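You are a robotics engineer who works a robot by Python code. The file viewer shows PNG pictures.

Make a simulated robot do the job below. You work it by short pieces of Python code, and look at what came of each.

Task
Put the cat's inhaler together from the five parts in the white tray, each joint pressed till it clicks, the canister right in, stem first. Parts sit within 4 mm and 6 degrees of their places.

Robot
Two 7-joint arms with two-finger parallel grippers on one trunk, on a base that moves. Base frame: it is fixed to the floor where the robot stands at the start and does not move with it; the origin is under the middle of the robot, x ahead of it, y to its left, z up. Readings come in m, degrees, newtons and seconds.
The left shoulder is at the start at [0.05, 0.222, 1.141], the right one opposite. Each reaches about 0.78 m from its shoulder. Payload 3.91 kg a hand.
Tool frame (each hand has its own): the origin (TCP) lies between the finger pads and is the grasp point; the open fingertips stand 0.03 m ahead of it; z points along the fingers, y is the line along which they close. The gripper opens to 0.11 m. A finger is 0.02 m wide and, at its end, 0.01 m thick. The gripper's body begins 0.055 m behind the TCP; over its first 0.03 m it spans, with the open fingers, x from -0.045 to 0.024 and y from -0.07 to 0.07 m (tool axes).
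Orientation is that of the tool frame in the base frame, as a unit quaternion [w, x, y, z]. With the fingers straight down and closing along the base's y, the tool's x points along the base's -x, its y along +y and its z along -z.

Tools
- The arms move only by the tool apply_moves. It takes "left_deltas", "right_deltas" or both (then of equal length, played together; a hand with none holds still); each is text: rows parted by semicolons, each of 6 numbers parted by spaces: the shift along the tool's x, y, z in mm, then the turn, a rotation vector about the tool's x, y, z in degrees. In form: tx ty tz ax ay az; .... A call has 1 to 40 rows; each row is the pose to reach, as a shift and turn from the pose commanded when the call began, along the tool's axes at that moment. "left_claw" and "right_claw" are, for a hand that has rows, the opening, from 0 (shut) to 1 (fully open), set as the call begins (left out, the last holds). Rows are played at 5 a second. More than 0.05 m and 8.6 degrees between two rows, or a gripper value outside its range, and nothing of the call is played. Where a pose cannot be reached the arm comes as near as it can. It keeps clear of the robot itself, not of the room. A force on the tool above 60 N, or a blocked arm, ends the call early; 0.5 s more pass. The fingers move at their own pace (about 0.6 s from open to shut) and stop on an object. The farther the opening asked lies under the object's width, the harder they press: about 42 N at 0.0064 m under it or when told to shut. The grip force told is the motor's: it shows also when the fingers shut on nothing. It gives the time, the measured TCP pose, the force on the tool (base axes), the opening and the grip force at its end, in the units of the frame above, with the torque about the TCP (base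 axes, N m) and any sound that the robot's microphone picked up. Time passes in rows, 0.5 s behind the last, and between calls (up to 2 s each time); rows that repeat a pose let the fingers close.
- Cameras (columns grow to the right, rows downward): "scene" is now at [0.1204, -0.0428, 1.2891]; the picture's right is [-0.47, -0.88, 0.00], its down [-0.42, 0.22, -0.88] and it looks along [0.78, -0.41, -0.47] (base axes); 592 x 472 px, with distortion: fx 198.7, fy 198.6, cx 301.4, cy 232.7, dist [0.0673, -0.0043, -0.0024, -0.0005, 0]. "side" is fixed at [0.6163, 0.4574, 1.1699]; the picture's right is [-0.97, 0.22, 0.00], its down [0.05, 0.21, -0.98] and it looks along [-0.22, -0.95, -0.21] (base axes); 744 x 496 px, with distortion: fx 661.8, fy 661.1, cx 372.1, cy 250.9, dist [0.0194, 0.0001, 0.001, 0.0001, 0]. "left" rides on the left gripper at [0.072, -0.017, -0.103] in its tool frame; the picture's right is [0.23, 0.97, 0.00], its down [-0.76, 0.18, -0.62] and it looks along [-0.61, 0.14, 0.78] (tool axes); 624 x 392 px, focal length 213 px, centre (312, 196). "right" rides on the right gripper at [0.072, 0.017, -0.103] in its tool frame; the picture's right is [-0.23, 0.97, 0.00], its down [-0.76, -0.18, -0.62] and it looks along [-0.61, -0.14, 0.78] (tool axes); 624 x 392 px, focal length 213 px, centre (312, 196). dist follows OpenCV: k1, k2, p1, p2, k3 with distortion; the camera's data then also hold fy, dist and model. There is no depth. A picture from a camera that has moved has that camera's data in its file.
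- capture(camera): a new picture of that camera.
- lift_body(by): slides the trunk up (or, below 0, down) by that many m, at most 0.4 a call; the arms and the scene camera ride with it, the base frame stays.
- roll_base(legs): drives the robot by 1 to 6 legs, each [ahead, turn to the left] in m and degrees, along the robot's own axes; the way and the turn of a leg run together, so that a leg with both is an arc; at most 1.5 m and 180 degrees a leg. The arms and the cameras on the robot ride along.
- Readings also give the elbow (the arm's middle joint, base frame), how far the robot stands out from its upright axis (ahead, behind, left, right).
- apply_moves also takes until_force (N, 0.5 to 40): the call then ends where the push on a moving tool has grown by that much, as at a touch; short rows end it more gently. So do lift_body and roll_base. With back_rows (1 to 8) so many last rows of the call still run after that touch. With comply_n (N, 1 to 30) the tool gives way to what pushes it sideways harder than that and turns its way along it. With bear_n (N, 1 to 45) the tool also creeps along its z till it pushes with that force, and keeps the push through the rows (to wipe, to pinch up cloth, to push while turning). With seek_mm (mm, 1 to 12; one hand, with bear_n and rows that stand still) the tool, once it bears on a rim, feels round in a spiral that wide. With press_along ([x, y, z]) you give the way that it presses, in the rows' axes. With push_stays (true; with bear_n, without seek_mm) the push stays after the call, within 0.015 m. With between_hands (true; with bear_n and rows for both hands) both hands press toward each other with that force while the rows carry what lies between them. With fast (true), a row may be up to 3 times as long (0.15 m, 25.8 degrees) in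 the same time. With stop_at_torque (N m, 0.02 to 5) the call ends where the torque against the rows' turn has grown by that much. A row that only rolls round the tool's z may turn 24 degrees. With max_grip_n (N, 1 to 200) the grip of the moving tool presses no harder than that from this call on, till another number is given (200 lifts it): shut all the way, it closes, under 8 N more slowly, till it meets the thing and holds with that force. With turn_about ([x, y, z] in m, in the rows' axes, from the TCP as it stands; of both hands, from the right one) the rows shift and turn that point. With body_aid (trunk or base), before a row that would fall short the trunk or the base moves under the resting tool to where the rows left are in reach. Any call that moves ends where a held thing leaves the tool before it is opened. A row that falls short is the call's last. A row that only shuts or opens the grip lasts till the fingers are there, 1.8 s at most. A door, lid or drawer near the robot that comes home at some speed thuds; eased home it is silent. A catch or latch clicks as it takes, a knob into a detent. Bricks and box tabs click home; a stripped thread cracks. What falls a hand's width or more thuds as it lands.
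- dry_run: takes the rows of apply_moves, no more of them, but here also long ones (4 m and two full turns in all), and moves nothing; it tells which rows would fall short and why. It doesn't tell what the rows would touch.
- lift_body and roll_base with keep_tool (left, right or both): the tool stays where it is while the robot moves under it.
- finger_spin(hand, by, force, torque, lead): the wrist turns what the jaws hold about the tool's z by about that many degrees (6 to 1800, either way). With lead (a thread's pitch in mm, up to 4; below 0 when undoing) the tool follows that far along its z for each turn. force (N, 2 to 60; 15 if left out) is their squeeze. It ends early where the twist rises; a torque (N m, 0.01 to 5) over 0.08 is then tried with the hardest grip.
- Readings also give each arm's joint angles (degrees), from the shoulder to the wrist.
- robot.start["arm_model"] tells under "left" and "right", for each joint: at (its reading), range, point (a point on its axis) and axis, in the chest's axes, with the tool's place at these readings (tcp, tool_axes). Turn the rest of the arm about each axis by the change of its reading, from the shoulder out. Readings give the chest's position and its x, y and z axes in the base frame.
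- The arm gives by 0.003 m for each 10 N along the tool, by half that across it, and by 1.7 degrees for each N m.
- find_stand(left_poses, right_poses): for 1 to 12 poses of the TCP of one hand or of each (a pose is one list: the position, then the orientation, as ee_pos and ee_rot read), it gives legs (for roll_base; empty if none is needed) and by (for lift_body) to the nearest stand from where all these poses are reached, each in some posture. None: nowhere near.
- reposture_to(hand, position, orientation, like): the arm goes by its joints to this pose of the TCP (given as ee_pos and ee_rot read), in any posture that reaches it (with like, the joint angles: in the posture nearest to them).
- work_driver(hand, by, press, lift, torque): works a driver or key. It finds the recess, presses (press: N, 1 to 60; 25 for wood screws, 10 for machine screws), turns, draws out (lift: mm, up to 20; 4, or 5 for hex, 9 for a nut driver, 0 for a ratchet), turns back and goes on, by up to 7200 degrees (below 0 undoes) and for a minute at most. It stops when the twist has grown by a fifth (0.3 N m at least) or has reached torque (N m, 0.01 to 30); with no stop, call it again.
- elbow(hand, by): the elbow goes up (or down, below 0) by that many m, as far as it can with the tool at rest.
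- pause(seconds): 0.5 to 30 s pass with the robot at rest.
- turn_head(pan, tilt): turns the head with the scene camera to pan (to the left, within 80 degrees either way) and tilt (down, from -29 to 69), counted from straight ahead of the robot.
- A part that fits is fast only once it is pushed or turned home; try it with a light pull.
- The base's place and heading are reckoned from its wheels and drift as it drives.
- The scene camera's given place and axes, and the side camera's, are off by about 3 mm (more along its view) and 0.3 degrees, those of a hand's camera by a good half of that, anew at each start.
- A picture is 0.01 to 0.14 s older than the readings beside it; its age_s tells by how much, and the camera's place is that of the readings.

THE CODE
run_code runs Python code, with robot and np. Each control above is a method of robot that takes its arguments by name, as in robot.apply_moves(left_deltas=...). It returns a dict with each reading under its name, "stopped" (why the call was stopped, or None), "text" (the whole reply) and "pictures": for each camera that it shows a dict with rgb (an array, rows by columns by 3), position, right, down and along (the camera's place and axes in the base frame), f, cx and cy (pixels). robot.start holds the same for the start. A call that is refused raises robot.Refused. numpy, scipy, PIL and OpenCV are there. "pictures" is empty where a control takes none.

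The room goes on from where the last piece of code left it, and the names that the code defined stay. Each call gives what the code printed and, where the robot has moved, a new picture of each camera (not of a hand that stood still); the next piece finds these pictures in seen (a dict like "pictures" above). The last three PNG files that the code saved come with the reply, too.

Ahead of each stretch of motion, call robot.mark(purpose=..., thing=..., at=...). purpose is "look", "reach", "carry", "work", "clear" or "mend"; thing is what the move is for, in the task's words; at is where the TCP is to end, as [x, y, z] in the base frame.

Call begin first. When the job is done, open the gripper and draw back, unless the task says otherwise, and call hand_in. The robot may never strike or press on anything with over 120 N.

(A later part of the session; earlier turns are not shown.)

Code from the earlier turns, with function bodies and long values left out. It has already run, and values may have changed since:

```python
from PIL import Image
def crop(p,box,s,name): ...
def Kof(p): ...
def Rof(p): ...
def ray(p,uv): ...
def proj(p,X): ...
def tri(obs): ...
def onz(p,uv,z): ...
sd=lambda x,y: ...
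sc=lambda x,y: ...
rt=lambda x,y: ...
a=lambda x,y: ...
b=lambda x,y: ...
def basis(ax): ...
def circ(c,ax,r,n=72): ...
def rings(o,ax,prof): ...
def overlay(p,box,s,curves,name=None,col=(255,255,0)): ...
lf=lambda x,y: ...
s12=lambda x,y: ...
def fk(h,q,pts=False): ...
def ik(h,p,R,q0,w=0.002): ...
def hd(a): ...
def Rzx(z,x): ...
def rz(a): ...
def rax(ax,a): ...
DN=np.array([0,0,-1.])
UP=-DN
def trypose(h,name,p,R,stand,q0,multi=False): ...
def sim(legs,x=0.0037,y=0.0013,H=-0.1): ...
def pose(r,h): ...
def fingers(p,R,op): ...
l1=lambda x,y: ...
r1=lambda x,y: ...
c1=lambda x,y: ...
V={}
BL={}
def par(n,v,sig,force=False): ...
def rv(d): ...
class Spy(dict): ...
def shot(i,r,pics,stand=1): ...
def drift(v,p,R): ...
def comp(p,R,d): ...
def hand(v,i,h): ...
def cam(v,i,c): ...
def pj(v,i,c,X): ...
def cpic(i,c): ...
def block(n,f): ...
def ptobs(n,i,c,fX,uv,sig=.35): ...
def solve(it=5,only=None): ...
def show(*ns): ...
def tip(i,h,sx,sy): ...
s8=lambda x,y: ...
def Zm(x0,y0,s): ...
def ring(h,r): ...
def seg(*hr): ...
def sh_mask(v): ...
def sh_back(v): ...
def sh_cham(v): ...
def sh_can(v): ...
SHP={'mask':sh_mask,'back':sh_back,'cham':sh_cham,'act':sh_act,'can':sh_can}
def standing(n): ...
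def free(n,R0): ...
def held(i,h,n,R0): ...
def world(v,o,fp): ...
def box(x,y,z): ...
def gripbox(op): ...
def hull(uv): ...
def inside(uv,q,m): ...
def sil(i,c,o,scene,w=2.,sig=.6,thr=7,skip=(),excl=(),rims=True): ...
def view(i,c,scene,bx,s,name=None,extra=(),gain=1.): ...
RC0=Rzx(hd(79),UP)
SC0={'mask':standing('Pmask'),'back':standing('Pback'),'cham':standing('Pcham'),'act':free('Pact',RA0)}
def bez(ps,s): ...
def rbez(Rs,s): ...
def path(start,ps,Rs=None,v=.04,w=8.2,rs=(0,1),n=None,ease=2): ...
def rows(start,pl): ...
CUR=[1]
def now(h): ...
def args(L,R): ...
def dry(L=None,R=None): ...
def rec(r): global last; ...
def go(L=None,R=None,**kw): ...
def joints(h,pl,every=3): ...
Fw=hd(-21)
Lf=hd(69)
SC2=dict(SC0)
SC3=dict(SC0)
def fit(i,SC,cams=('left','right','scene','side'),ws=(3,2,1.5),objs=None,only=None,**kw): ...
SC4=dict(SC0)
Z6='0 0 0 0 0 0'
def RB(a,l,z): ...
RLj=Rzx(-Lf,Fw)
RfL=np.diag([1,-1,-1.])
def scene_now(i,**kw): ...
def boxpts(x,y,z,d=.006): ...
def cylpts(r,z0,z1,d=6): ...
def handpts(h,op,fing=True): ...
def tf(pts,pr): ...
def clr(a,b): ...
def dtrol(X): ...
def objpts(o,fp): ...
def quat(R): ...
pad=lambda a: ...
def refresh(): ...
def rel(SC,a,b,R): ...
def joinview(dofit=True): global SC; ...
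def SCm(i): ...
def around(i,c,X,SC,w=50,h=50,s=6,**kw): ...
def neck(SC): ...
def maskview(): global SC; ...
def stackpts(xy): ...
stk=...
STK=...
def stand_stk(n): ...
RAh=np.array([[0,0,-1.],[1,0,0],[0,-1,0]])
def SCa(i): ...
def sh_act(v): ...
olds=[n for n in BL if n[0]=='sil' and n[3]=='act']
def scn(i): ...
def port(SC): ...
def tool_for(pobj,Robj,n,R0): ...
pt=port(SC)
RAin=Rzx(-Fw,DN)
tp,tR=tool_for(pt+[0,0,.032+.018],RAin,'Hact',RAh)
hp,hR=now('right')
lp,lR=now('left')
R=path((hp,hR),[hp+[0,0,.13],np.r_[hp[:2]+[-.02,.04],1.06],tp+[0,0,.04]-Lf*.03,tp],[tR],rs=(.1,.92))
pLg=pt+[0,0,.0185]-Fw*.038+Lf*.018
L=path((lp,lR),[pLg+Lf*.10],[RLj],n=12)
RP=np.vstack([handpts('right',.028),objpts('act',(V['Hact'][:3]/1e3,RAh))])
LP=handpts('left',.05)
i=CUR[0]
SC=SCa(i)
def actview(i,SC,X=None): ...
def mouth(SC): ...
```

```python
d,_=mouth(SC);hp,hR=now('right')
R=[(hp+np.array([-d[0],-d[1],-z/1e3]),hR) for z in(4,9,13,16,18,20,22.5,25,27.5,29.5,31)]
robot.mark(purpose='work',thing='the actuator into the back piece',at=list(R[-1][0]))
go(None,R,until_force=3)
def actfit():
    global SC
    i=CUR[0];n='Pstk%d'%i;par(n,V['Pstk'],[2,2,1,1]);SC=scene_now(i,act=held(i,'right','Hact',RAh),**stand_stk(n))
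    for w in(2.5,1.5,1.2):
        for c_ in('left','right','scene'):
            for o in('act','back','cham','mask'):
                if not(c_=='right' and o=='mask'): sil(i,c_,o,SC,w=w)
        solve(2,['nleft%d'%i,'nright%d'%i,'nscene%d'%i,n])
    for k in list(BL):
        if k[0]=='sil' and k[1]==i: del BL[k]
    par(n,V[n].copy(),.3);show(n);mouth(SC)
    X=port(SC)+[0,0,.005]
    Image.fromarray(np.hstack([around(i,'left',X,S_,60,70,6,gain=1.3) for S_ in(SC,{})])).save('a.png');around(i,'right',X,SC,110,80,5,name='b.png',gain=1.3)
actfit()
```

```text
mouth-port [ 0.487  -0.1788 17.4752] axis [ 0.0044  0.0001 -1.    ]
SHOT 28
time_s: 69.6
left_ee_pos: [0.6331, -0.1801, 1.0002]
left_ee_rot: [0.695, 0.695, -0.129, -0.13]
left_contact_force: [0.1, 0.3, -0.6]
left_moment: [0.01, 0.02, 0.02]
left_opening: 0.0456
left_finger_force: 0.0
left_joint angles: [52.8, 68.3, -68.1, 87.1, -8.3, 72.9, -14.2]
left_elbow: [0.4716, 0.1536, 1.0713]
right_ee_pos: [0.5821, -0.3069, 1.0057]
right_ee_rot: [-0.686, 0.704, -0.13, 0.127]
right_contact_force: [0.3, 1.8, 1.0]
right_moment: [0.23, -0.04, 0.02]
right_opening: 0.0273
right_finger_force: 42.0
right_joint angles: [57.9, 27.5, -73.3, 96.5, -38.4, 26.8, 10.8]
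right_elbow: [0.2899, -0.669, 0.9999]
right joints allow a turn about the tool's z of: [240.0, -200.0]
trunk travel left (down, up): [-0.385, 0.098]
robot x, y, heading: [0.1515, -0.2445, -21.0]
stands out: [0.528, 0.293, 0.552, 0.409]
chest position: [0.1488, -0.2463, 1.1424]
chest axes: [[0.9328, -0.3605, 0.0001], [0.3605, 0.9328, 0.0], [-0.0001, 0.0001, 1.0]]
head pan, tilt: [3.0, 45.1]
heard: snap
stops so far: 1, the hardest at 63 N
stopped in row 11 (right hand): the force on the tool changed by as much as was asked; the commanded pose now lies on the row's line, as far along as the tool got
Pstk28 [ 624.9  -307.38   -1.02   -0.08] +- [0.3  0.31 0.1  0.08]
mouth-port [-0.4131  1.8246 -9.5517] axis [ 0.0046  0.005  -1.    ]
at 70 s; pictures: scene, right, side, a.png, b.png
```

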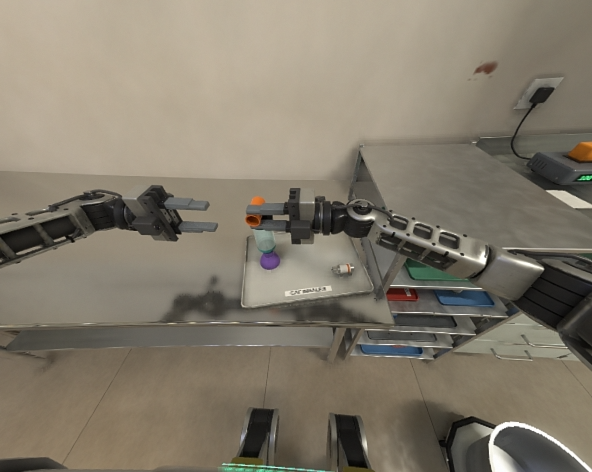

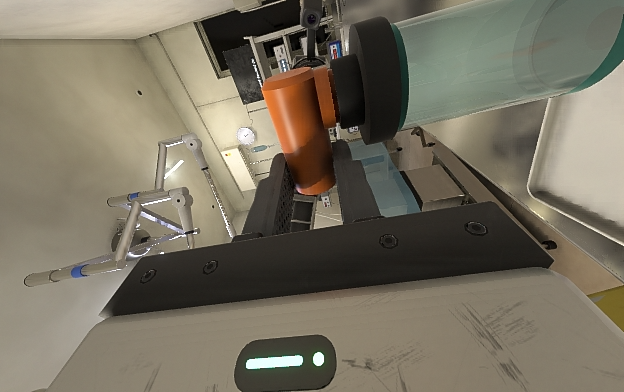

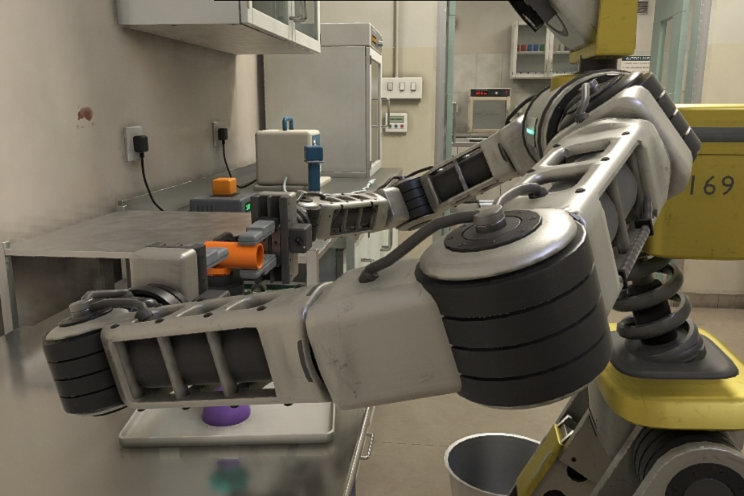

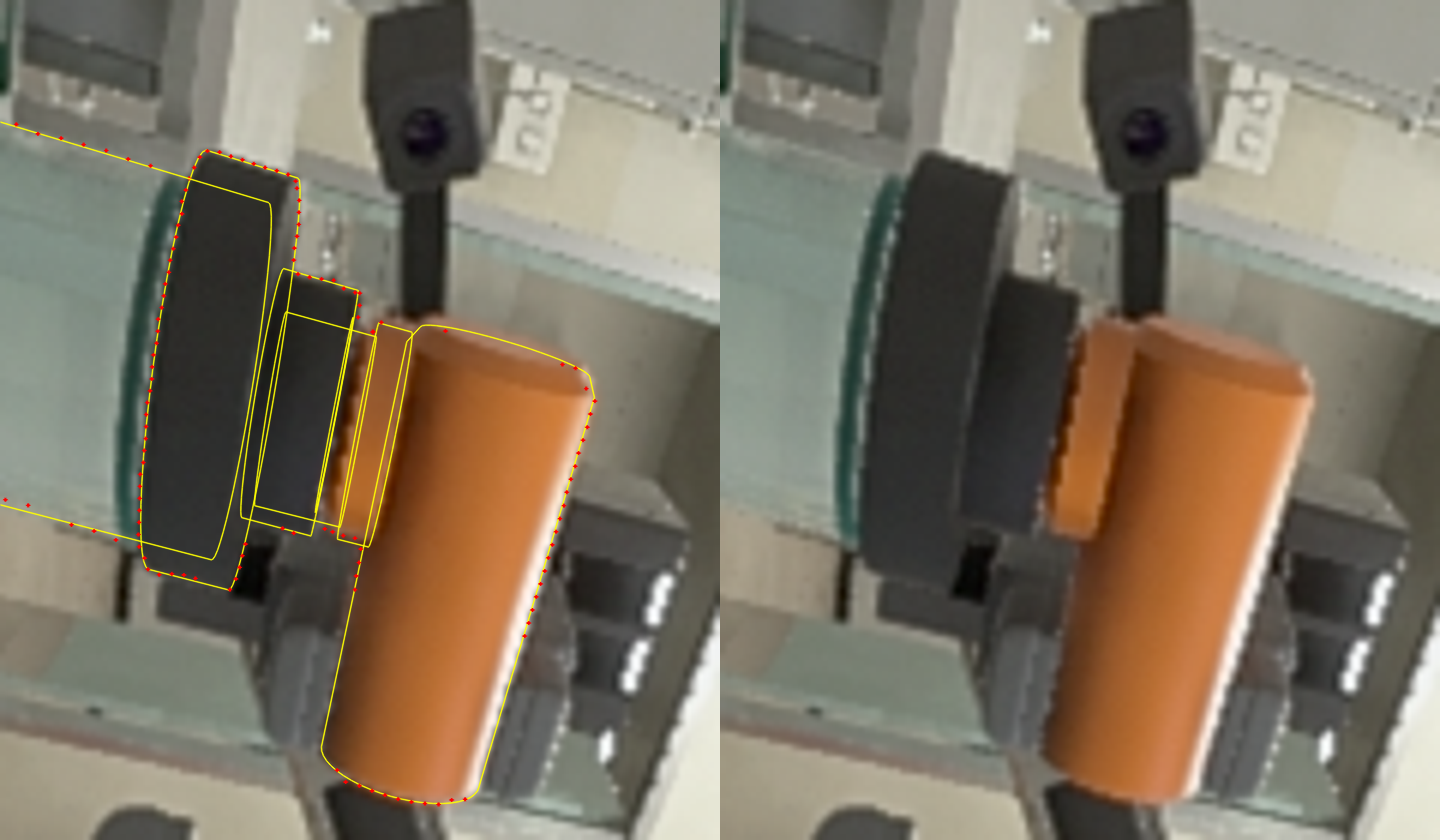

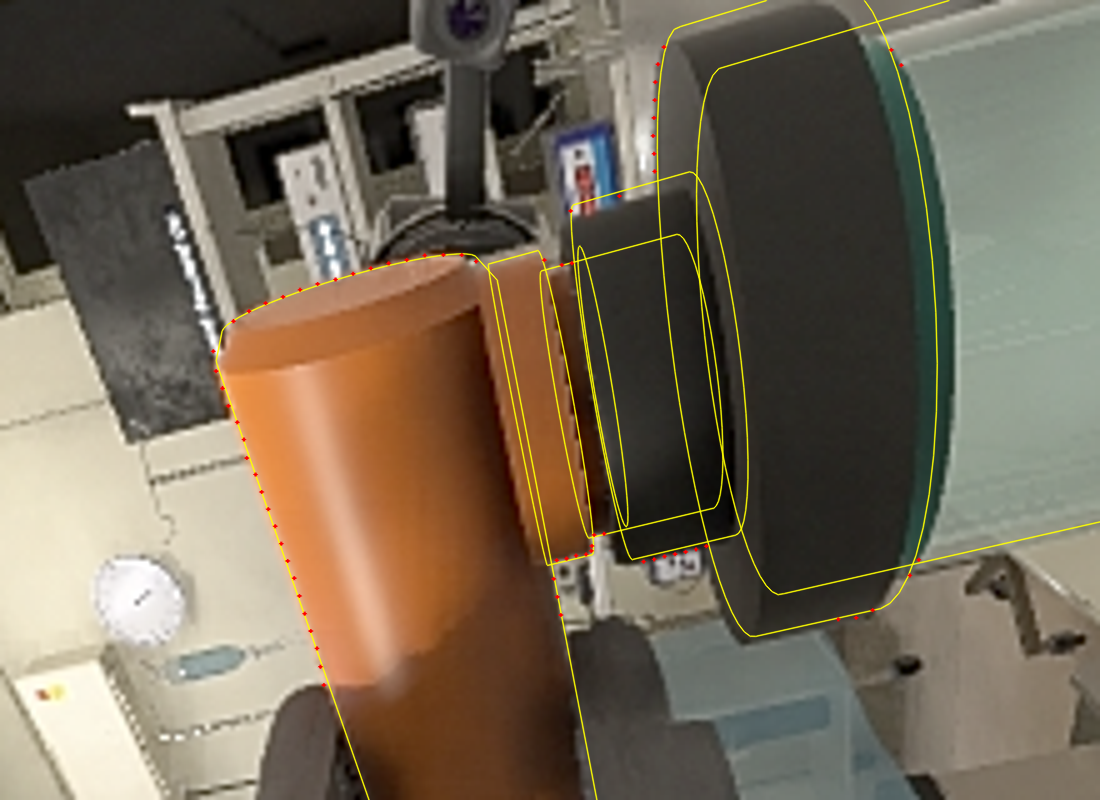

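```python
refresh()
def actfit(ws=(5,3.5,2.5,1.5,1.2)):
    global SC
    i=CUR[0];n='Fc%d'%i;par('Hact%d'%i,V['Hact'],[.3,.3,.4,.4,.4,1],True)
    fa=held(i,'right','Hact%d'%i,RAh);p,R=fa(V);t=p+R@[.0325,0,0];b0=np.r_[V['Pstk'][:2],V['z0']]/1e3;ax=(t-b0)/np.linalg.norm(t-b0)
    pc=b0+ax*.164+[0,0,.029*np.hypot(*ax[:2])];w_=np.degrees(np.cross(UP,ax))
    par(n,np.r_[pc*1e3,w_[0],-w_[1],0],[2,2,1,1,1,.1],True)
    SC=scene_now(i,act=fa,**stk(free(n,RfL)))
    for w in ws:
        for c_ in('left','right','scene'):
            for o in('act','back','cham','mask'):
                if not(c_=='right' and o=='mask'): sil(i,c_,o,SC,w=w)
        solve(2,['nleft%d'%i,'nright%d'%i,'nscene%d'%i,n,'Hact%d'%i])
    for k in list(BL):
        if k[0]=='sil' and k[1]==i: del BL[k]
    for m in(n,'Hact%d'%i,'nleft%d'%i,'nright%d'%i,'nscene%d'%i): par(m,V[m].copy(),.3)
    show(n,'Hact%d'%i);mouth(SC);print('mask base',SC['mask'](V)[0],SC['mask'](V)[1][:,2])
    X=port(SC)+[0,0,.005]
    Image.fromarray(np.hstack([around(i,'left',X,S_,60,70,6,gain=1.3) for S_ in(SC,{})])).save('a.png')
    Image.fromarray(np.hstack([around(i,'right',X,S_,70,80,5,gain=1.5) for S_ in(SC,{})])).save('b.png')
actfit()
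```

```text
Fc28 [ 624.64 -303.12  968.81   -1.54   -0.23   -0.  ] +- [0.25 0.26 0.24 0.08 0.06 0.1 ]
Hact28 [38.25  0.   20.48 -0.29  0.23 -2.15] +- [0.07 0.07 0.19 0.29 0.19 0.76]
mouth-port [  0.3451   0.665  -10.0957] axis [ 0.0105  0.0087 -0.9999]
mask base [ 0.624  -0.3075  0.8051] [0.0041 0.0268 0.9996]
at 70 s; pictures: a.png, b.png
```

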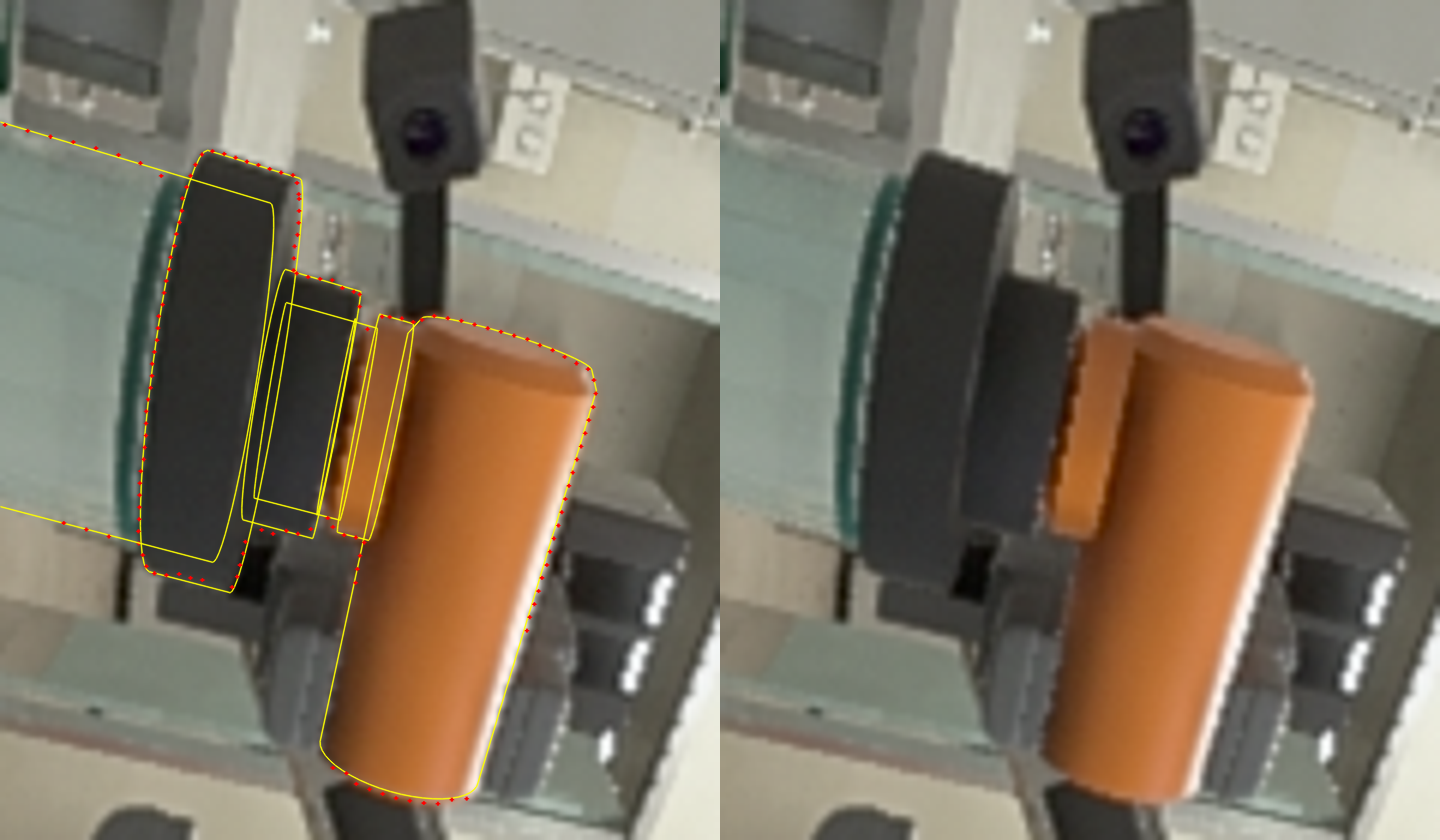

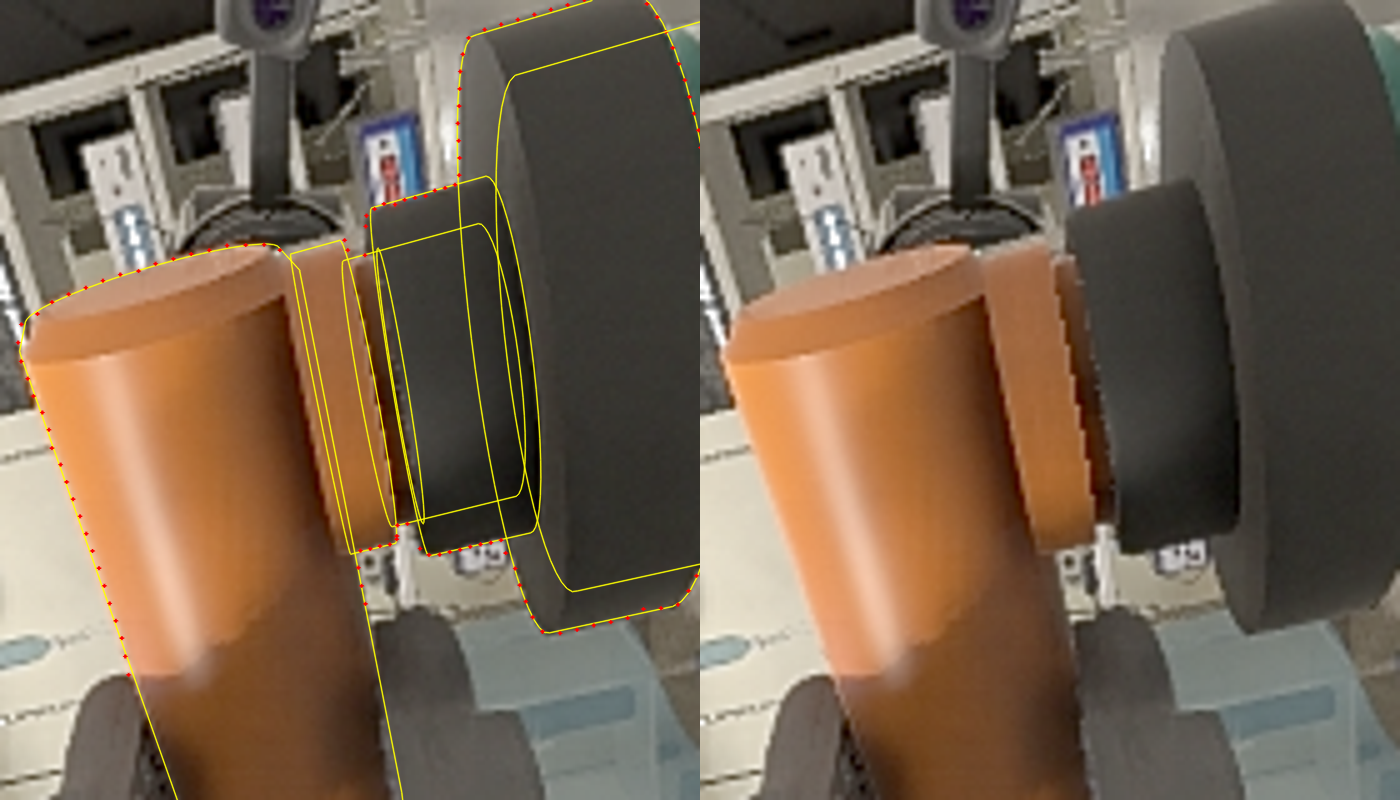

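```python
pb=np.r_[V['Pback'],V['z0']+24]/1e3
Image.fromarray(np.hstack([view(5,'left',{},(475,90,540,155),11,extra=ex,gain=2.6) for ex in([],[circ(pb-[0,0,dd/1e3],UP,rr/1e3) for dd,rr in((0,13.35),(10,13.35),(10,10))])])).save('c.png')
hp,hR=now('right');pm,Rm=SC['mask'](V);w_=np.degrees(np.cross(Rm[:,2],UP));Wr=rv(w_*1.12)
p1=pm+rv(w_)@(hp-pm)-[0,0,.0008]
R=path((hp,hR),[p1],[Wr@hR],w=.9,v=.004,ease=0)+[(p1-[0,0,z/1e3],Wr@hR) for z in(2,4)]
go(None,R);actfit()
```

```text
SHOT 29
time_s: 70.6
left_ee_pos: [0.6328, -0.1802, 1.0005]
left_ee_rot: [0.694, 0.696, -0.129, -0.13]
left_contact_force: [0.3, 0.7, -0.2]
left_moment: [-0.02, 0.0, 0.05]
left_opening: 0.0456
left_finger_force: 0.0
left_joint angles: [52.8, 68.3, -68.1, 87.1, -8.3, 72.9, -14.2]
left_elbow: [0.4716, 0.1536, 1.0713]
right_ee_pos: [0.5815, -0.3146, 1.0046]
right_ee_rot: [-0.694, 0.696, -0.131, 0.13]
right_contact_force: [-0.7, -0.9, 5.4]
right_moment: [0.03, -0.02, 0.04]
right_opening: 0.0273
right_finger_force: 41.7
right_joint angles: [55.8, 28.1, -71.4, 96.4, -37.5, 27.8, 8.9]
right_elbow: [0.2859, -0.6695, 0.9979]
right joints allow a turn about the tool's z of: [240.0, -200.0]
trunk travel left (down, up): [-0.385, 0.098]
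robot x, y, heading: [0.1515, -0.2445, -21.0]
stands out: [0.527, 0.293, 0.552, 0.413]
chest position: [0.1483, -0.2465, 1.1425]
chest axes: [[0.9327, -0.3605, 0.0006], [0.3605, 0.9327, 0.0003], [-0.0007, -0.0001, 1.0]]
head pan, tilt: [3.0, 45.1]
stops so far: 1, the hardest at 63 N
Fc29 [ 624.15 -309.1   968.09   -0.47   -0.08   -0.  ] +- [0.25 0.26 0.24 0.08 0.06 0.1 ]
Hact29 [38.28  0.07 20.46 -0.23  0.12 -2.14] +- [0.07 0.07 0.19 0.28 0.19 0.76]
mouth-port [  0.4139   1.0357 -10.2167] axis [ 0.0137  0.0303 -0.9994]
mask base [ 0.6239 -0.3104  0.8043] [0.0015 0.0082 1.    ]
at 71 s; pictures: scene, right, side, c.png, a.png, b.png
```

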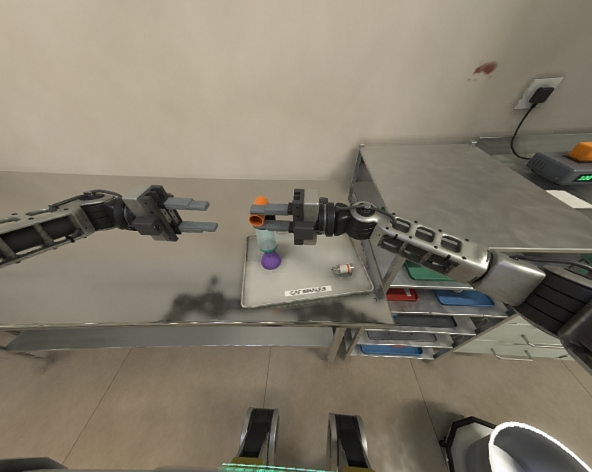

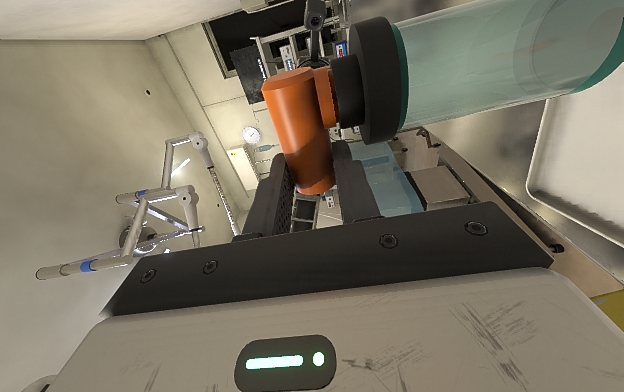

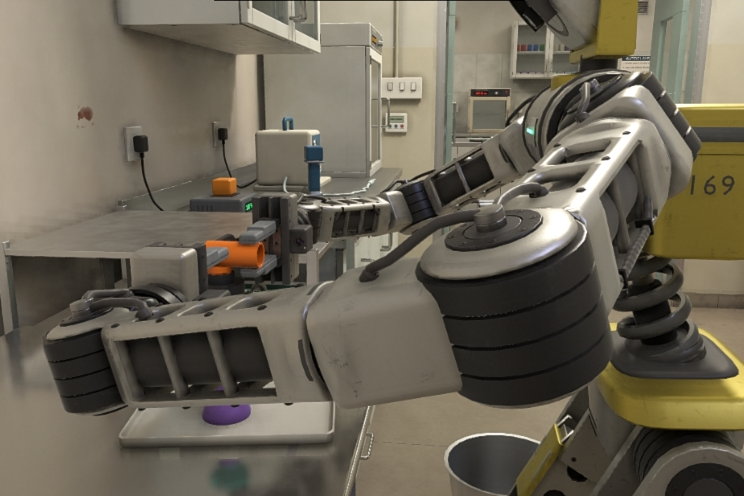

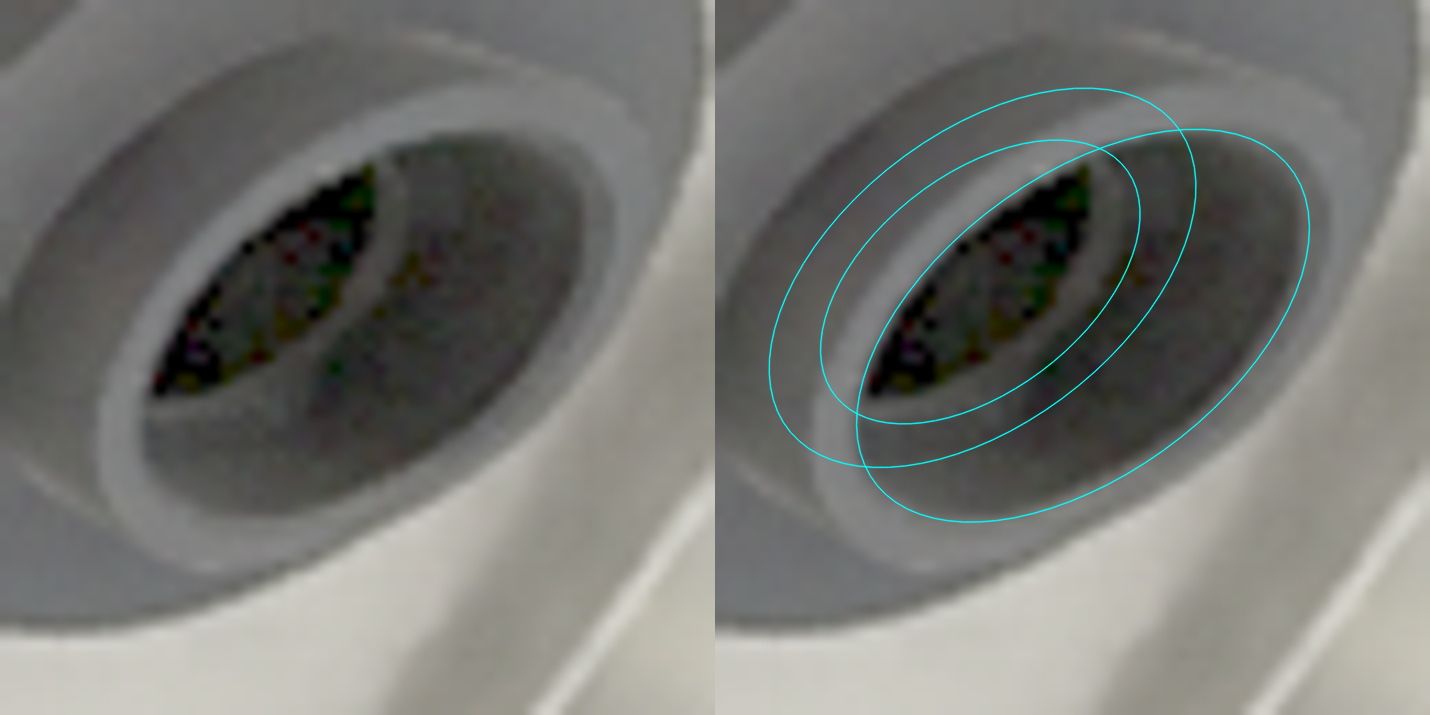

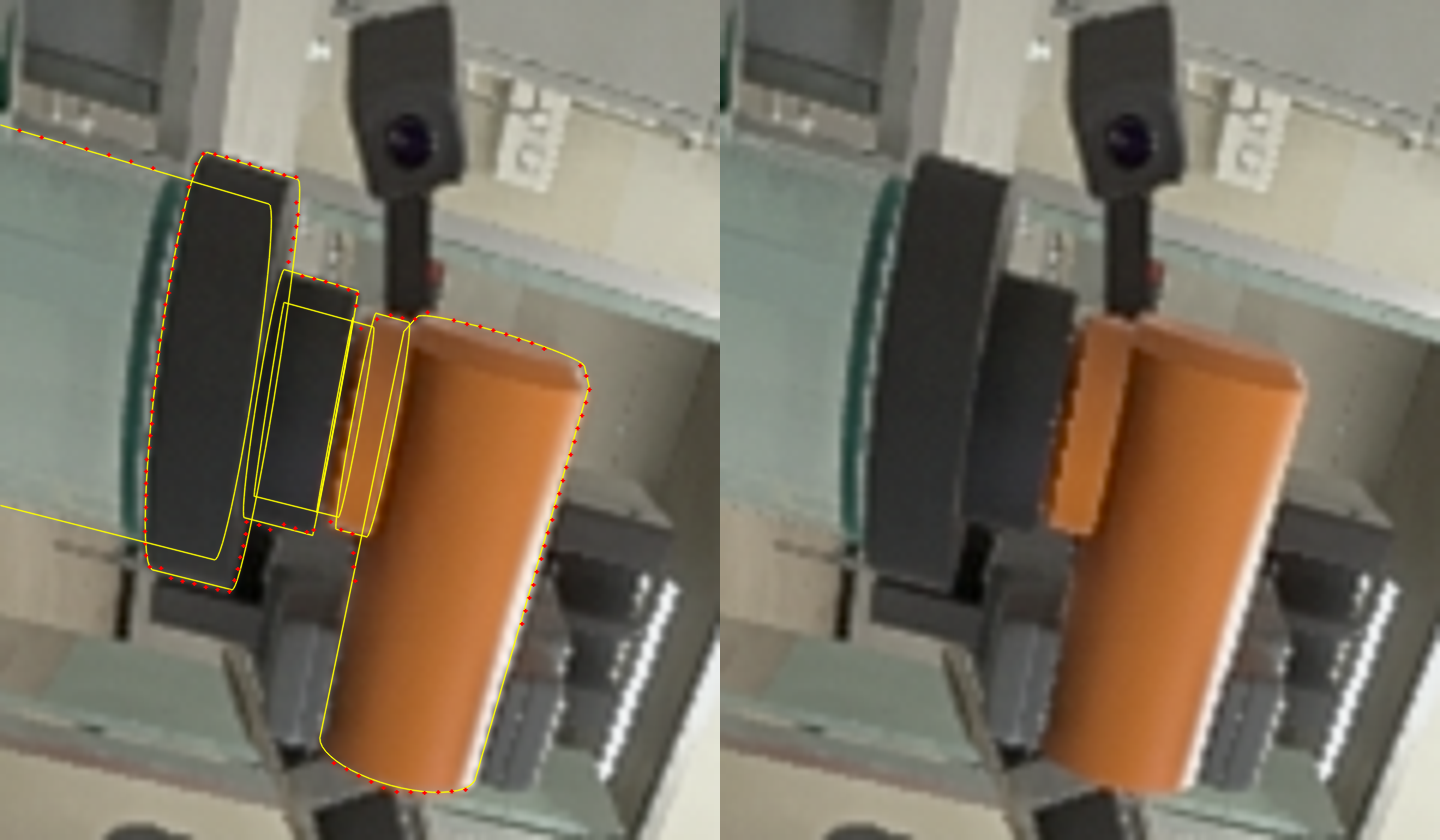

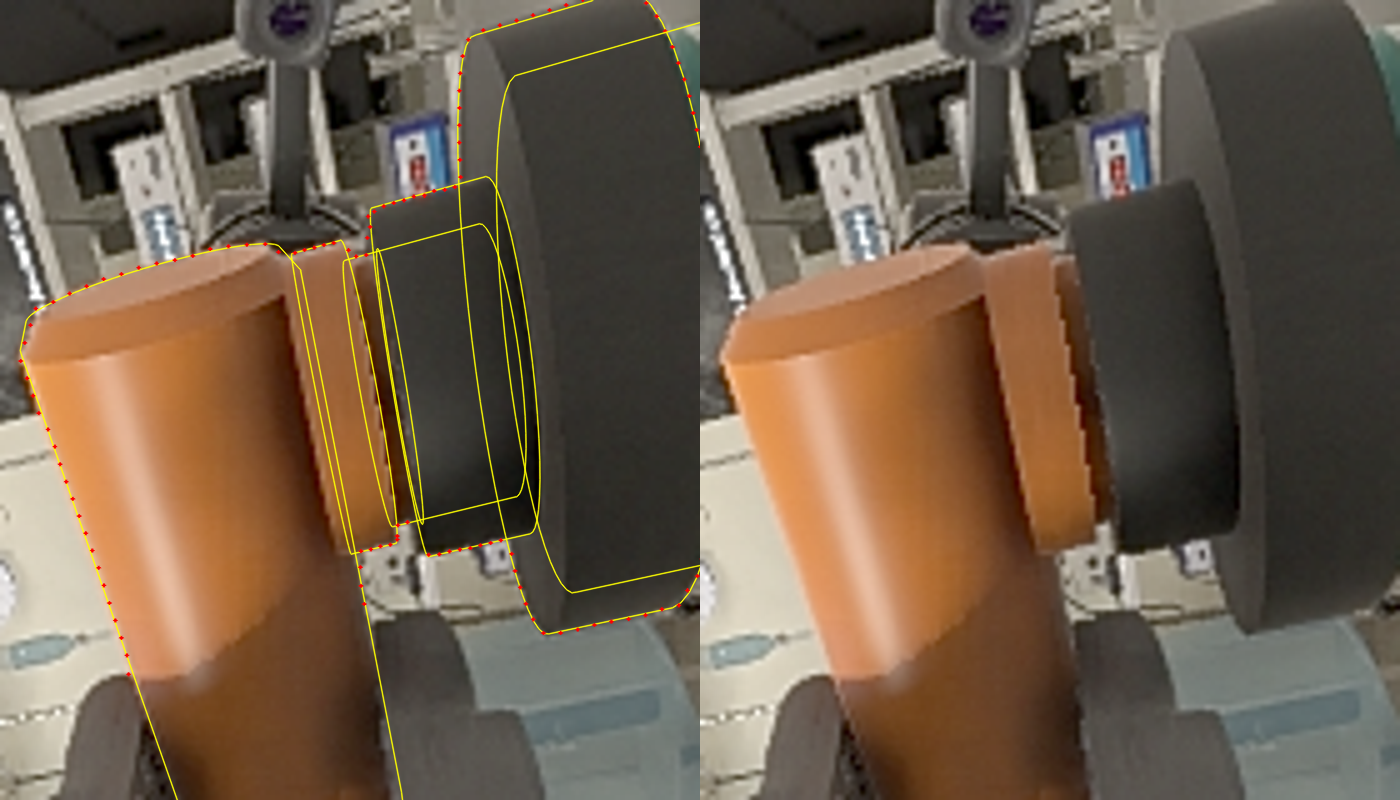

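```python
def sh_can(v):
    r,l1,l2,r2,l3,l4=v['Scan']
    return [seg((0,r-1),(1,r),(l1,r),(l2,r2)),seg((l2,r2),(l3,r2)),seg((l3,1.7),(l4,1.7))],[]
SHP['can']=sh_can;par('Scan',[11.4,42,45,9,53,58],2,True);par('Pcan',[522,-518,820,0,0,0],[20,20,20,10,.5,.1],True)
fcan=free('Pcan',RC0)
def canpt(fp,k):
    def f(v):
        p,R=fp(v);return p+R@[0,0,v['Scan'][k]/1e3]
    return f
z26=Zm(140,40,5);z23=Zm(130,0,4.5)
for i,c_,uv in[(26,'right',z26(210,128)),(23,'right',z23(424,354)),(1,'side',Zm(270,324,12)(222,347)),(12,'left',Zm(100,-17,8)(70,265)),(1,'left',Zm(226,110,10)(440,258))]:
    ptobs('stem',i,c_,canpt(fcan,5),uv,.5)
par('Lcan',[11,35],3)
def arcobs(n,i,c_,fp,fh,fr,uvs):
    p,R=fp(V);cp=cam(V,i,c_)[0];d_=R.T@(cp-p);a0=np.arctan2(d_[1],d_[0]);t=a0+np.linspace(-1.9,1.9,150);cs=np.c_[np.cos(t),np.sin(t),0*t];uvs=np.array(uvs)
    def f(v):
        p,R=fp(v);uv=pj(v,i,c_,(cs*fr(v)+[0,0,fh(v)])/1e3@R.T+p);out=[]
        for q in uvs:
            k=min(148,np.argmin(((uv-q)**2).sum(1)));e=uv[k+1]-uv[k];e/=np.linalg.norm(e);g=q-uv[k];out.append(g[0]*e[1]-g[1]*e[0])
        return np.array(out)/.4
    block((n,i,c_),f)
rr=lambda v:v['Scan'][0]
solve(3,['Pcan'])
arcobs('lab1',26,'right',fcan,lambda v:v['Lcan'][1],rr,[z26(86,345),z26(130,377),z26(200,396),z26(280,402),z26(333,388)])
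arcobs('lab0',26,'right',fcan,lambda v:v['Lcan'][0],rr,[z26(108,572),z26(150,605),z26(220,620),z26(290,613),z26(329,585)])
arcobs('base',26,'right',fcan,lambda v:.7,rr,[z26(116,632),z26(160,673),z26(220,682),z26(290,675),z26(326,640)])
arcobs('lab1',23,'right',fcan,lambda v:v['Lcan'][1],rr,[z23(334,494),z23(380,522),z23(440,532),z23(488,520)])
arcobs('lab0',23,'right',fcan,lambda v:v['Lcan'][0],rr,[z23(329,643),z23(365,675),z23(420,683),z23(472,660)])
arcobs('fer',26,'right',fcan,lambda v:v['Scan'][4],lambda v:v['Scan'][3],[z26(105,160),z26(150,193),z26(240,212),z26(314,198)])
solve(6,['Pcan','Scan','Lcan'])
for w in(1.5,1.2):
    for i,c_ in[(26,'right'),(24,'right'),(23,'right'),(1,'side'),(8,'right'),(17,'right')]:
        sil(i,c_,'can',{'can':fcan},w=w,sig=1.)
    solve(3,['Pcan','Scan','Lcan'])
show('Pcan','Scan','Lcan');pc,Rc=fcan(V);print(pc,Rc)
z24=Zm(200,50,5)
for nm,ob in{'cradle near base, back top':[(cpic(26,'right'),z26(352,628)),(cpic(23,'right'),z23(487,689)),(cpic(1,'side'),Zm(270,324,12)(122,238))],'front cradle':[(cpic(26,'right'),z26(363,402)),(cpic(23,'right'),z23(505,527)),(cpic(1,'side'),Zm(270,324,12)(108,312))]}.items():
    X,e=tri(ob);print(nm,X,e,Rc.T@(X-pc)*1e3)
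Image.fromarray(np.hstack([view(26,'right',{'can':fcan},(140,55,240,185),7),view(1,'side',{'can':fcan},(265,311,315,376),14)])).save('a.png')
```

```text
Pcan [ 524.63 -516.25  818.12    0.91   -0.06    0.  ] +- [0.17 0.22 0.31 0.19 0.35 0.1 ]
Scan [11.82 42.2  45.33  9.1  55.   59.06] +- [0.06 0.61 0.86 0.09 0.23 0.27]
Lcan [10.01 37.13] +- [0.22 0.24]
[ 0.5246 -0.5162  0.8181] [[ 0.0002  0.9845  0.1752]
 [ 0.001  -0.1752  0.9845]
 [ 1.     -0.     -0.001 ]]
cradle near base, back top [ 0.5408 -0.5144  0.8153] [np.float64(1.1), np.float64(0.5), np.float64(1.6)] [-2.7971 15.5655  4.6513]
front cradle [ 0.5459 -0.483   0.8168] [np.float64(0.4), np.float64(0.3), np.float64(0.6)] [-1.2837 15.0966 36.4746]
at 71 s; pictures: a.png
```

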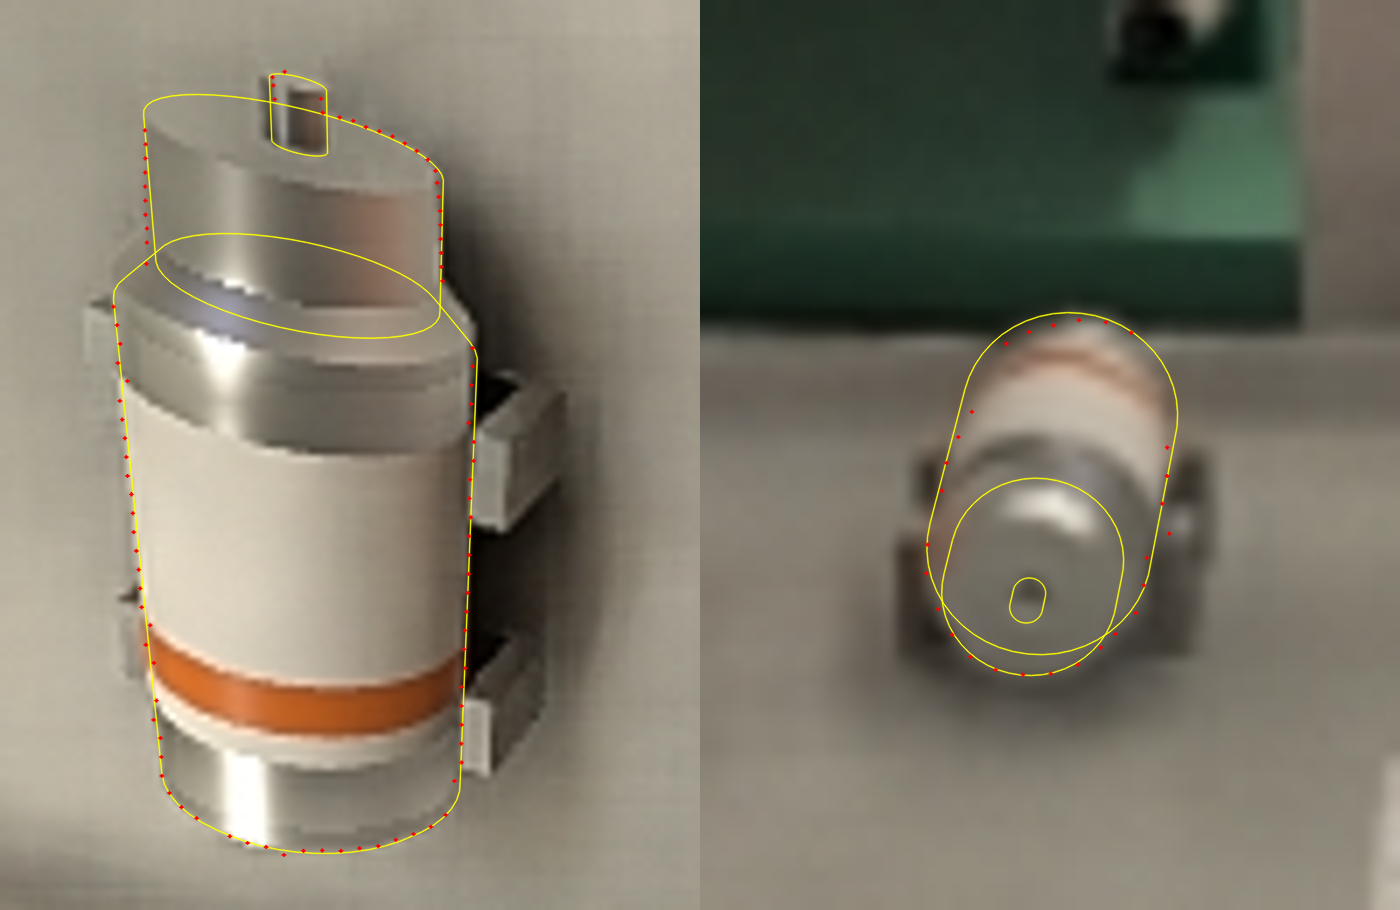

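```python
zz=Zm(140,55,7);p26=cpic(26,'right');z0_=V['z0'][0]/1e3
for top,bot in[((503,432),(568,392)),((503,530),(560,482)),((490,700),(548,643)),((490,775),(545,718))]:
    B=onz(p26,zz(*bot),z0_);o,v_=ray(p26,zz(*top));t=((B-o)[:2]@v_[:2])/(v_[:2]@v_[:2]);X=o+t*v_
    print(Rc.T@(B-pc)*1e3,Rc.T@(X-pc)*1e3)
def posts(top=-2.5,ys=(12.3,15.3),zs=((5,13),(29,37))):
    out=[]
    for s in(1,-1):
        for z1,z2 in zs:
            out.append(np.array([[top,s*ys[0],z1],[top,s*ys[1],z1],[top,s*ys[1],z2],[top,s*ys[0],z2],[top,s*ys[0],z1]])/1e3@Rc.T+pc)
            out.append(np.array([[top,s*ys[1],z1],[-14,s*ys[1],z1],[-14,s*ys[1],z2],[top,s*ys[1],z2]])/1e3@Rc.T+pc)
    return out
cc=pc+Rc@[0,0,.022]
vs=[(24,'right',48),(23,'right',36),(8,'right',22),(1,'side',20)]
Image.fromarray(np.vstack([np.hstack([around(i,c,cc,{},w,w,396/2/w,extra=ex)[:395,:395] for i,c,w in vs]) for ex in([],posts())])).save('a.png')
```

```text
[-13.8096  15.259   37.9998] [-0.6538 14.4531 38.5739]
[-13.8184  15.1673  29.6226] [-1.212  14.6701 29.9212]
[-13.8356  15.1967  13.0219] [-0.9007 14.45   13.3826]
[-13.8445  15.4579   4.526 ] [-1.4899 14.6021  4.8995]
at 71 s; pictures: a.png
```

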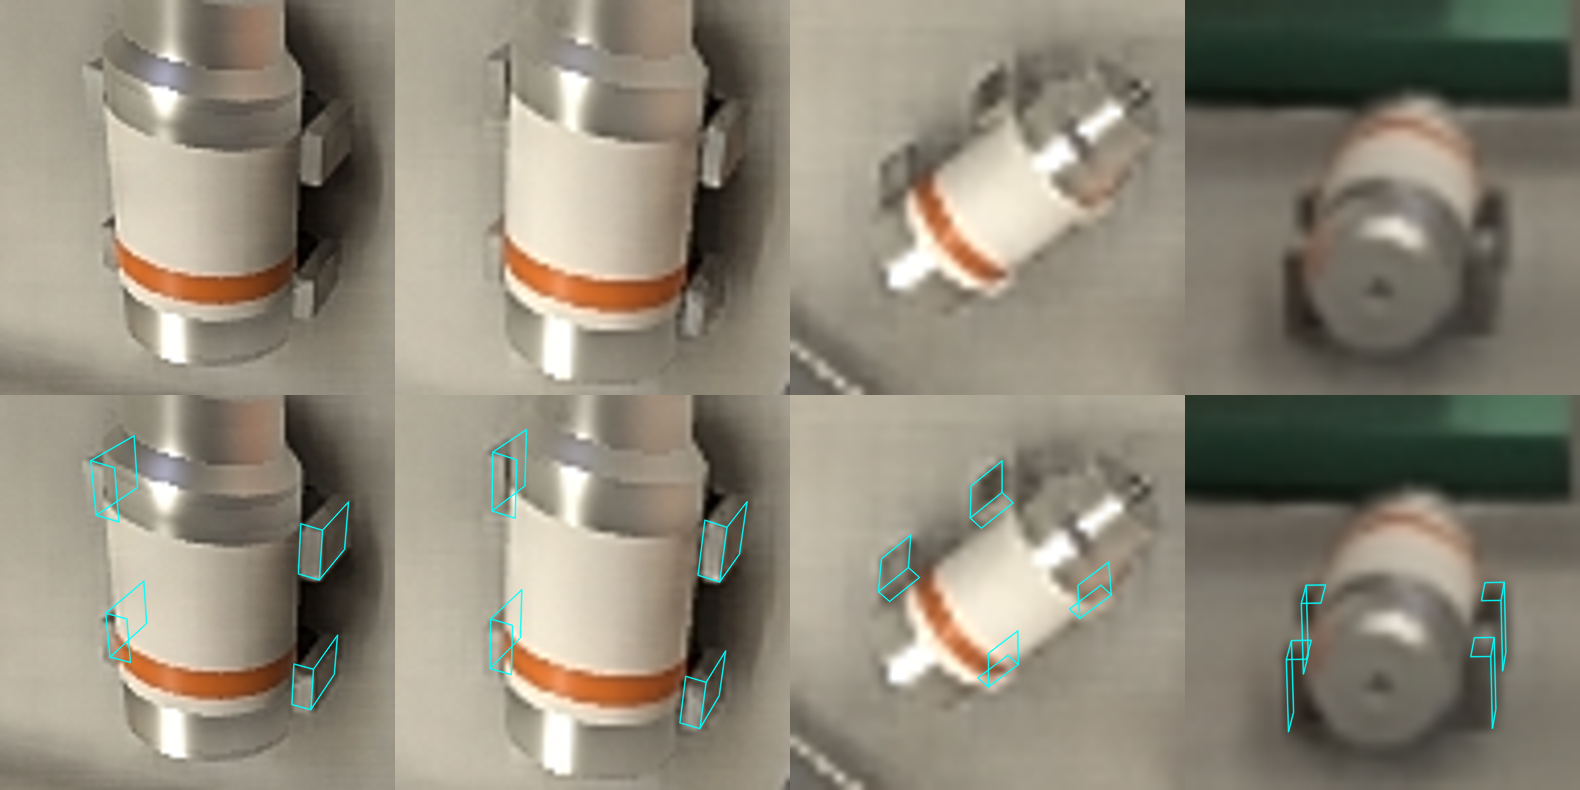

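```python
hp,hR=now('right')
robot.mark(purpose='clear',thing='the actuator',at=list(hp-Lf*.05))
up=hR.T@UP*2.8
rec(robot.apply_moves(right_deltas='%.2f %.2f %.2f 0 0 0'%tuple(up)))
rec(robot.apply_moves(right_deltas=Z6,right_claw=.36))
pa,Ra=SC['act'](V);print(pa,Ra)
par('Pst2',[624,-310,0,0],[3,3,.4,.4],True);par('Aon',[0,0,36.6,0,0,0],[.4,.4,1,3,.5,.5],True)
def full(fc):
    d=stk(fc)
    def fa(v):
        p,R=fc(v);Ru=R@RfL;return p+Ru@v['Aon'][:3]/1e3,Ru@RAin@rv(v['Aon'][3:6])
    d['act']=fa;return d
SCs=dict(can=fcan,**full(stand_stk('Pst2')['cham']))
i=CUR[0]
for w in(4,2.5,1.5,1.2):
    for c_ in('left','right','scene'):
        for o in('act','back','cham','mask'):
            if not(c_=='right' and o=='mask'): sil(i,c_,o,SCs,w=w)
    solve(2,['nleft%d'%i,'nright%d'%i,'nscene%d'%i,'Pst2','Aon'])
show('Pst2','Aon');around(i,'right',port(SCs),SCs,130,90,5,name='a.png',gain=1.3)
pa,Ra=SCs['act'](V);hp,hR=now('right');lp,lR=now('left');print(pa,Ra[:,2],hR.T@(pa-hp)*1e3)
ca=Rc[:,2].copy();ca[2]=0;ca/=np.linalg.norm(ca);RCg=Rzx(DN,ca);pcg=pc-ca*.0062;pcg[2]=pc[2]+.021
R=path((hp,hR),[hp-hR[:,2]*.05],v=.02,ease=0)
R[0]=(hp-hR[:,2]*.01,hR);R[1]=(hp-hR[:,2]*.028,hR)
R+=path(R[-1],[hp-Lf*.13+[0,0,.02],np.r_[pcg[:2],.99],pcg+[0,0,.04]],[RCg],rs=(0,.85),ease=1)
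bb=Ra[:,2].copy();bb[2]=0;bb/=np.linalg.norm(bb);RLa=Rzx(np.cross(UP,bb),-bb);pLg=pa+bb*.038-RLa[:,2]*.018
L=[(lp,lR)]*3+path((lp,lR),[pLg-RLa[:,2]*.036],[RLa],v=.015)
n=max(len(L),len(R));STK=np.vstack([objpts(o,SCs[o]) for o in('mask','cham','back','act')])
RP=handpts('right',.04);LP=handpts('left',.04)
print(np.array([clr(STK,tf(RP,b)) for b in R]),min(dtrol(tf(RP,b)) for b in R),clr(STK,tf(LP,L[-1])),clr(STK,tf(LP,(pLg,RLa))))
dry(L,R);joints('right',R)
```

```text
SHOT 30
time_s: 71.0
left_ee_pos: [0.633, -0.1801, 1.0001]
left_ee_rot: [0.695, 0.695, -0.129, -0.13]
left_contact_force: [-0.1, 0.9, 0.5]
left_moment: [0.01, 0.02, -0.04]
left_opening: 0.0456
left_finger_force: 0.0
left_joint angles: [52.8, 68.3, -68.1, 87.1, -8.3, 72.9, -14.2]
left_elbow: [0.4716, 0.1536, 1.0713]
right_ee_pos: [0.5812, -0.3143, 1.0056]
right_ee_rot: [-0.693, 0.697, -0.131, 0.129]
right_contact_force: [-1.4, 0.2, 3.2]
right_moment: [0.02, 0.05, 0.02]
right_opening: 0.0273
right_finger_force: 42.1
right_joint angles: [56.2, 28.0, -71.7, 96.4, -37.5, 27.7, 9.4]
right_elbow: [0.2864, -0.6702, 0.9968]
right joints allow a turn about the tool's z of: [240.0, -200.0]
trunk travel left (down, up): [-0.385, 0.098]
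robot x, y, heading: [0.1515, -0.2445, -21.0]
stands out: [0.528, 0.293, 0.552, 0.412]
chest position: [0.1487, -0.2464, 1.1424]
chest axes: [[0.9328, -0.3605, 0.0002], [0.3605, 0.9328, 0.0001], [-0.0002, 0.0, 1.0]]
head pan, tilt: [3.0, 45.1]
stops so far: 1, the hardest at 63 N
SHOT 31
time_s: 71.6
left_ee_pos: [0.6331, -0.1801, 1.0003]
left_ee_rot: [0.695, 0.695, -0.129, -0.13]
left_contact_force: [0.1, -0.3, 0.5]
left_mean force: [0.05, -0.14, 0.18]
left_moment: [0.05, 0.0, -0.01]
left_opening: 0.0456
left_finger_force: 0.1
left_joint angles: [52.8, 68.3, -68.1, 87.2, -8.3, 72.9, -14.1]
left_elbow: [0.4716, 0.1536, 1.0713]
right_ee_pos: [0.581, -0.3144, 1.0039]
right_ee_rot: [-0.693, 0.697, -0.131, 0.129]
right_contact_force: [0.0, 0.0, 0.4]
right_mean force: [-0.3, -0.44, 1.4]
right_moment: [-0.02, -0.02, 0.02]
right_opening: 0.0397
right_finger_force: 0.0
right_joint angles: [56.0, 28.0, -71.6, 96.3, -37.6, 27.8, 9.2]
right_elbow: [0.2827, -0.667, 0.9951]
right joints allow a turn about the tool's z of: [240.0, -200.0]
trunk travel left (down, up): [-0.385, 0.098]
robot x, y, heading: [0.1515, -0.2445, -21.0]
stands out: [0.528, 0.293, 0.552, 0.413]
chest position: [0.1488, -0.2464, 1.1424]
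chest axes: [[0.9328, -0.3605, 0.0001], [0.3605, 0.9328, 0.0], [-0.0001, 0.0, 1.0]]
head pan, tilt: [3.0, 45.1]
stops so far: 1, the hardest at 63 N
[ 0.6241 -0.3089  1.005 ] [[ 0.0137 -0.3577 -0.9337]
 [ 0.0303 -0.9332  0.358 ]
 [-0.9994 -0.0332 -0.002 ]]
Pst2 [ 624.03 -310.48    0.06   -0.08] +- [0.29 0.29 0.07 0.06]
Aon [ 0.13  0.25 36.99 -0.67  0.2  -0.21] +- [0.1  0.23 0.09 0.37 0.14 0.47]
[ 0.6239 -0.3105  1.0051] [-0.9377  0.3474 -0.0043] [38.0653 -1.3202 19.0666]
[0.0014 0.005  0.0201 0.0259 0.0383 0.0512 0.064  0.0763 0.0872 0.099  0.1115 0.124  0.1349 0.1464 0.1498 0.1429 0.1338 0.122  0.1113 0.1044 0.0999] 0.0253307274682069 0.009148127355284528 0.0007935334574359124
10 21 every row is in reach
0 [ 0.578 -0.324  1.004] [ 56  29 -71  97 -37  29   9] 0.0 0.0 [ 0.28 -0.67  1.  ]
3 [ 0.561 -0.367  1.006] [ 55  36 -68  99 -36  37   7] 0.0 0.0 [ 0.25 -0.7   1.01]
6 [ 0.549 -0.404  1.01 ] [ 66  37 -71  92 -41  58   1] 0.0 0.0 [ 0.27 -0.71  1.05]
9 [ 0.54  -0.439  1.004] [ 75  36 -74  86 -49  75  -8] 0.0 0.0 [ 0.29 -0.71  1.08]
12 [ 0.532 -0.472  0.989] [ 81  35 -78  85 -60  86 -19] 0.0 0.0 [ 0.3  -0.71  1.11]
15 [ 0.527 -0.498  0.964] [ 86  34 -84  89 -73  89 -29] 0.0 0.0 [ 0.3  -0.7   1.12]
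18 [ 0.525 -0.515  0.929] [ 87  34 -91  97 -90  87 -35] 0.0 0.0 [ 0.3  -0.7   1.13]
20 [ 0.524 -0.522  0.879] [ 83  34 -95  97 -97  82 -37] 0.0 0.0 [ 0.3  -0.7   1.11]
at 72 s; pictures: scene, right, side, a.png
```

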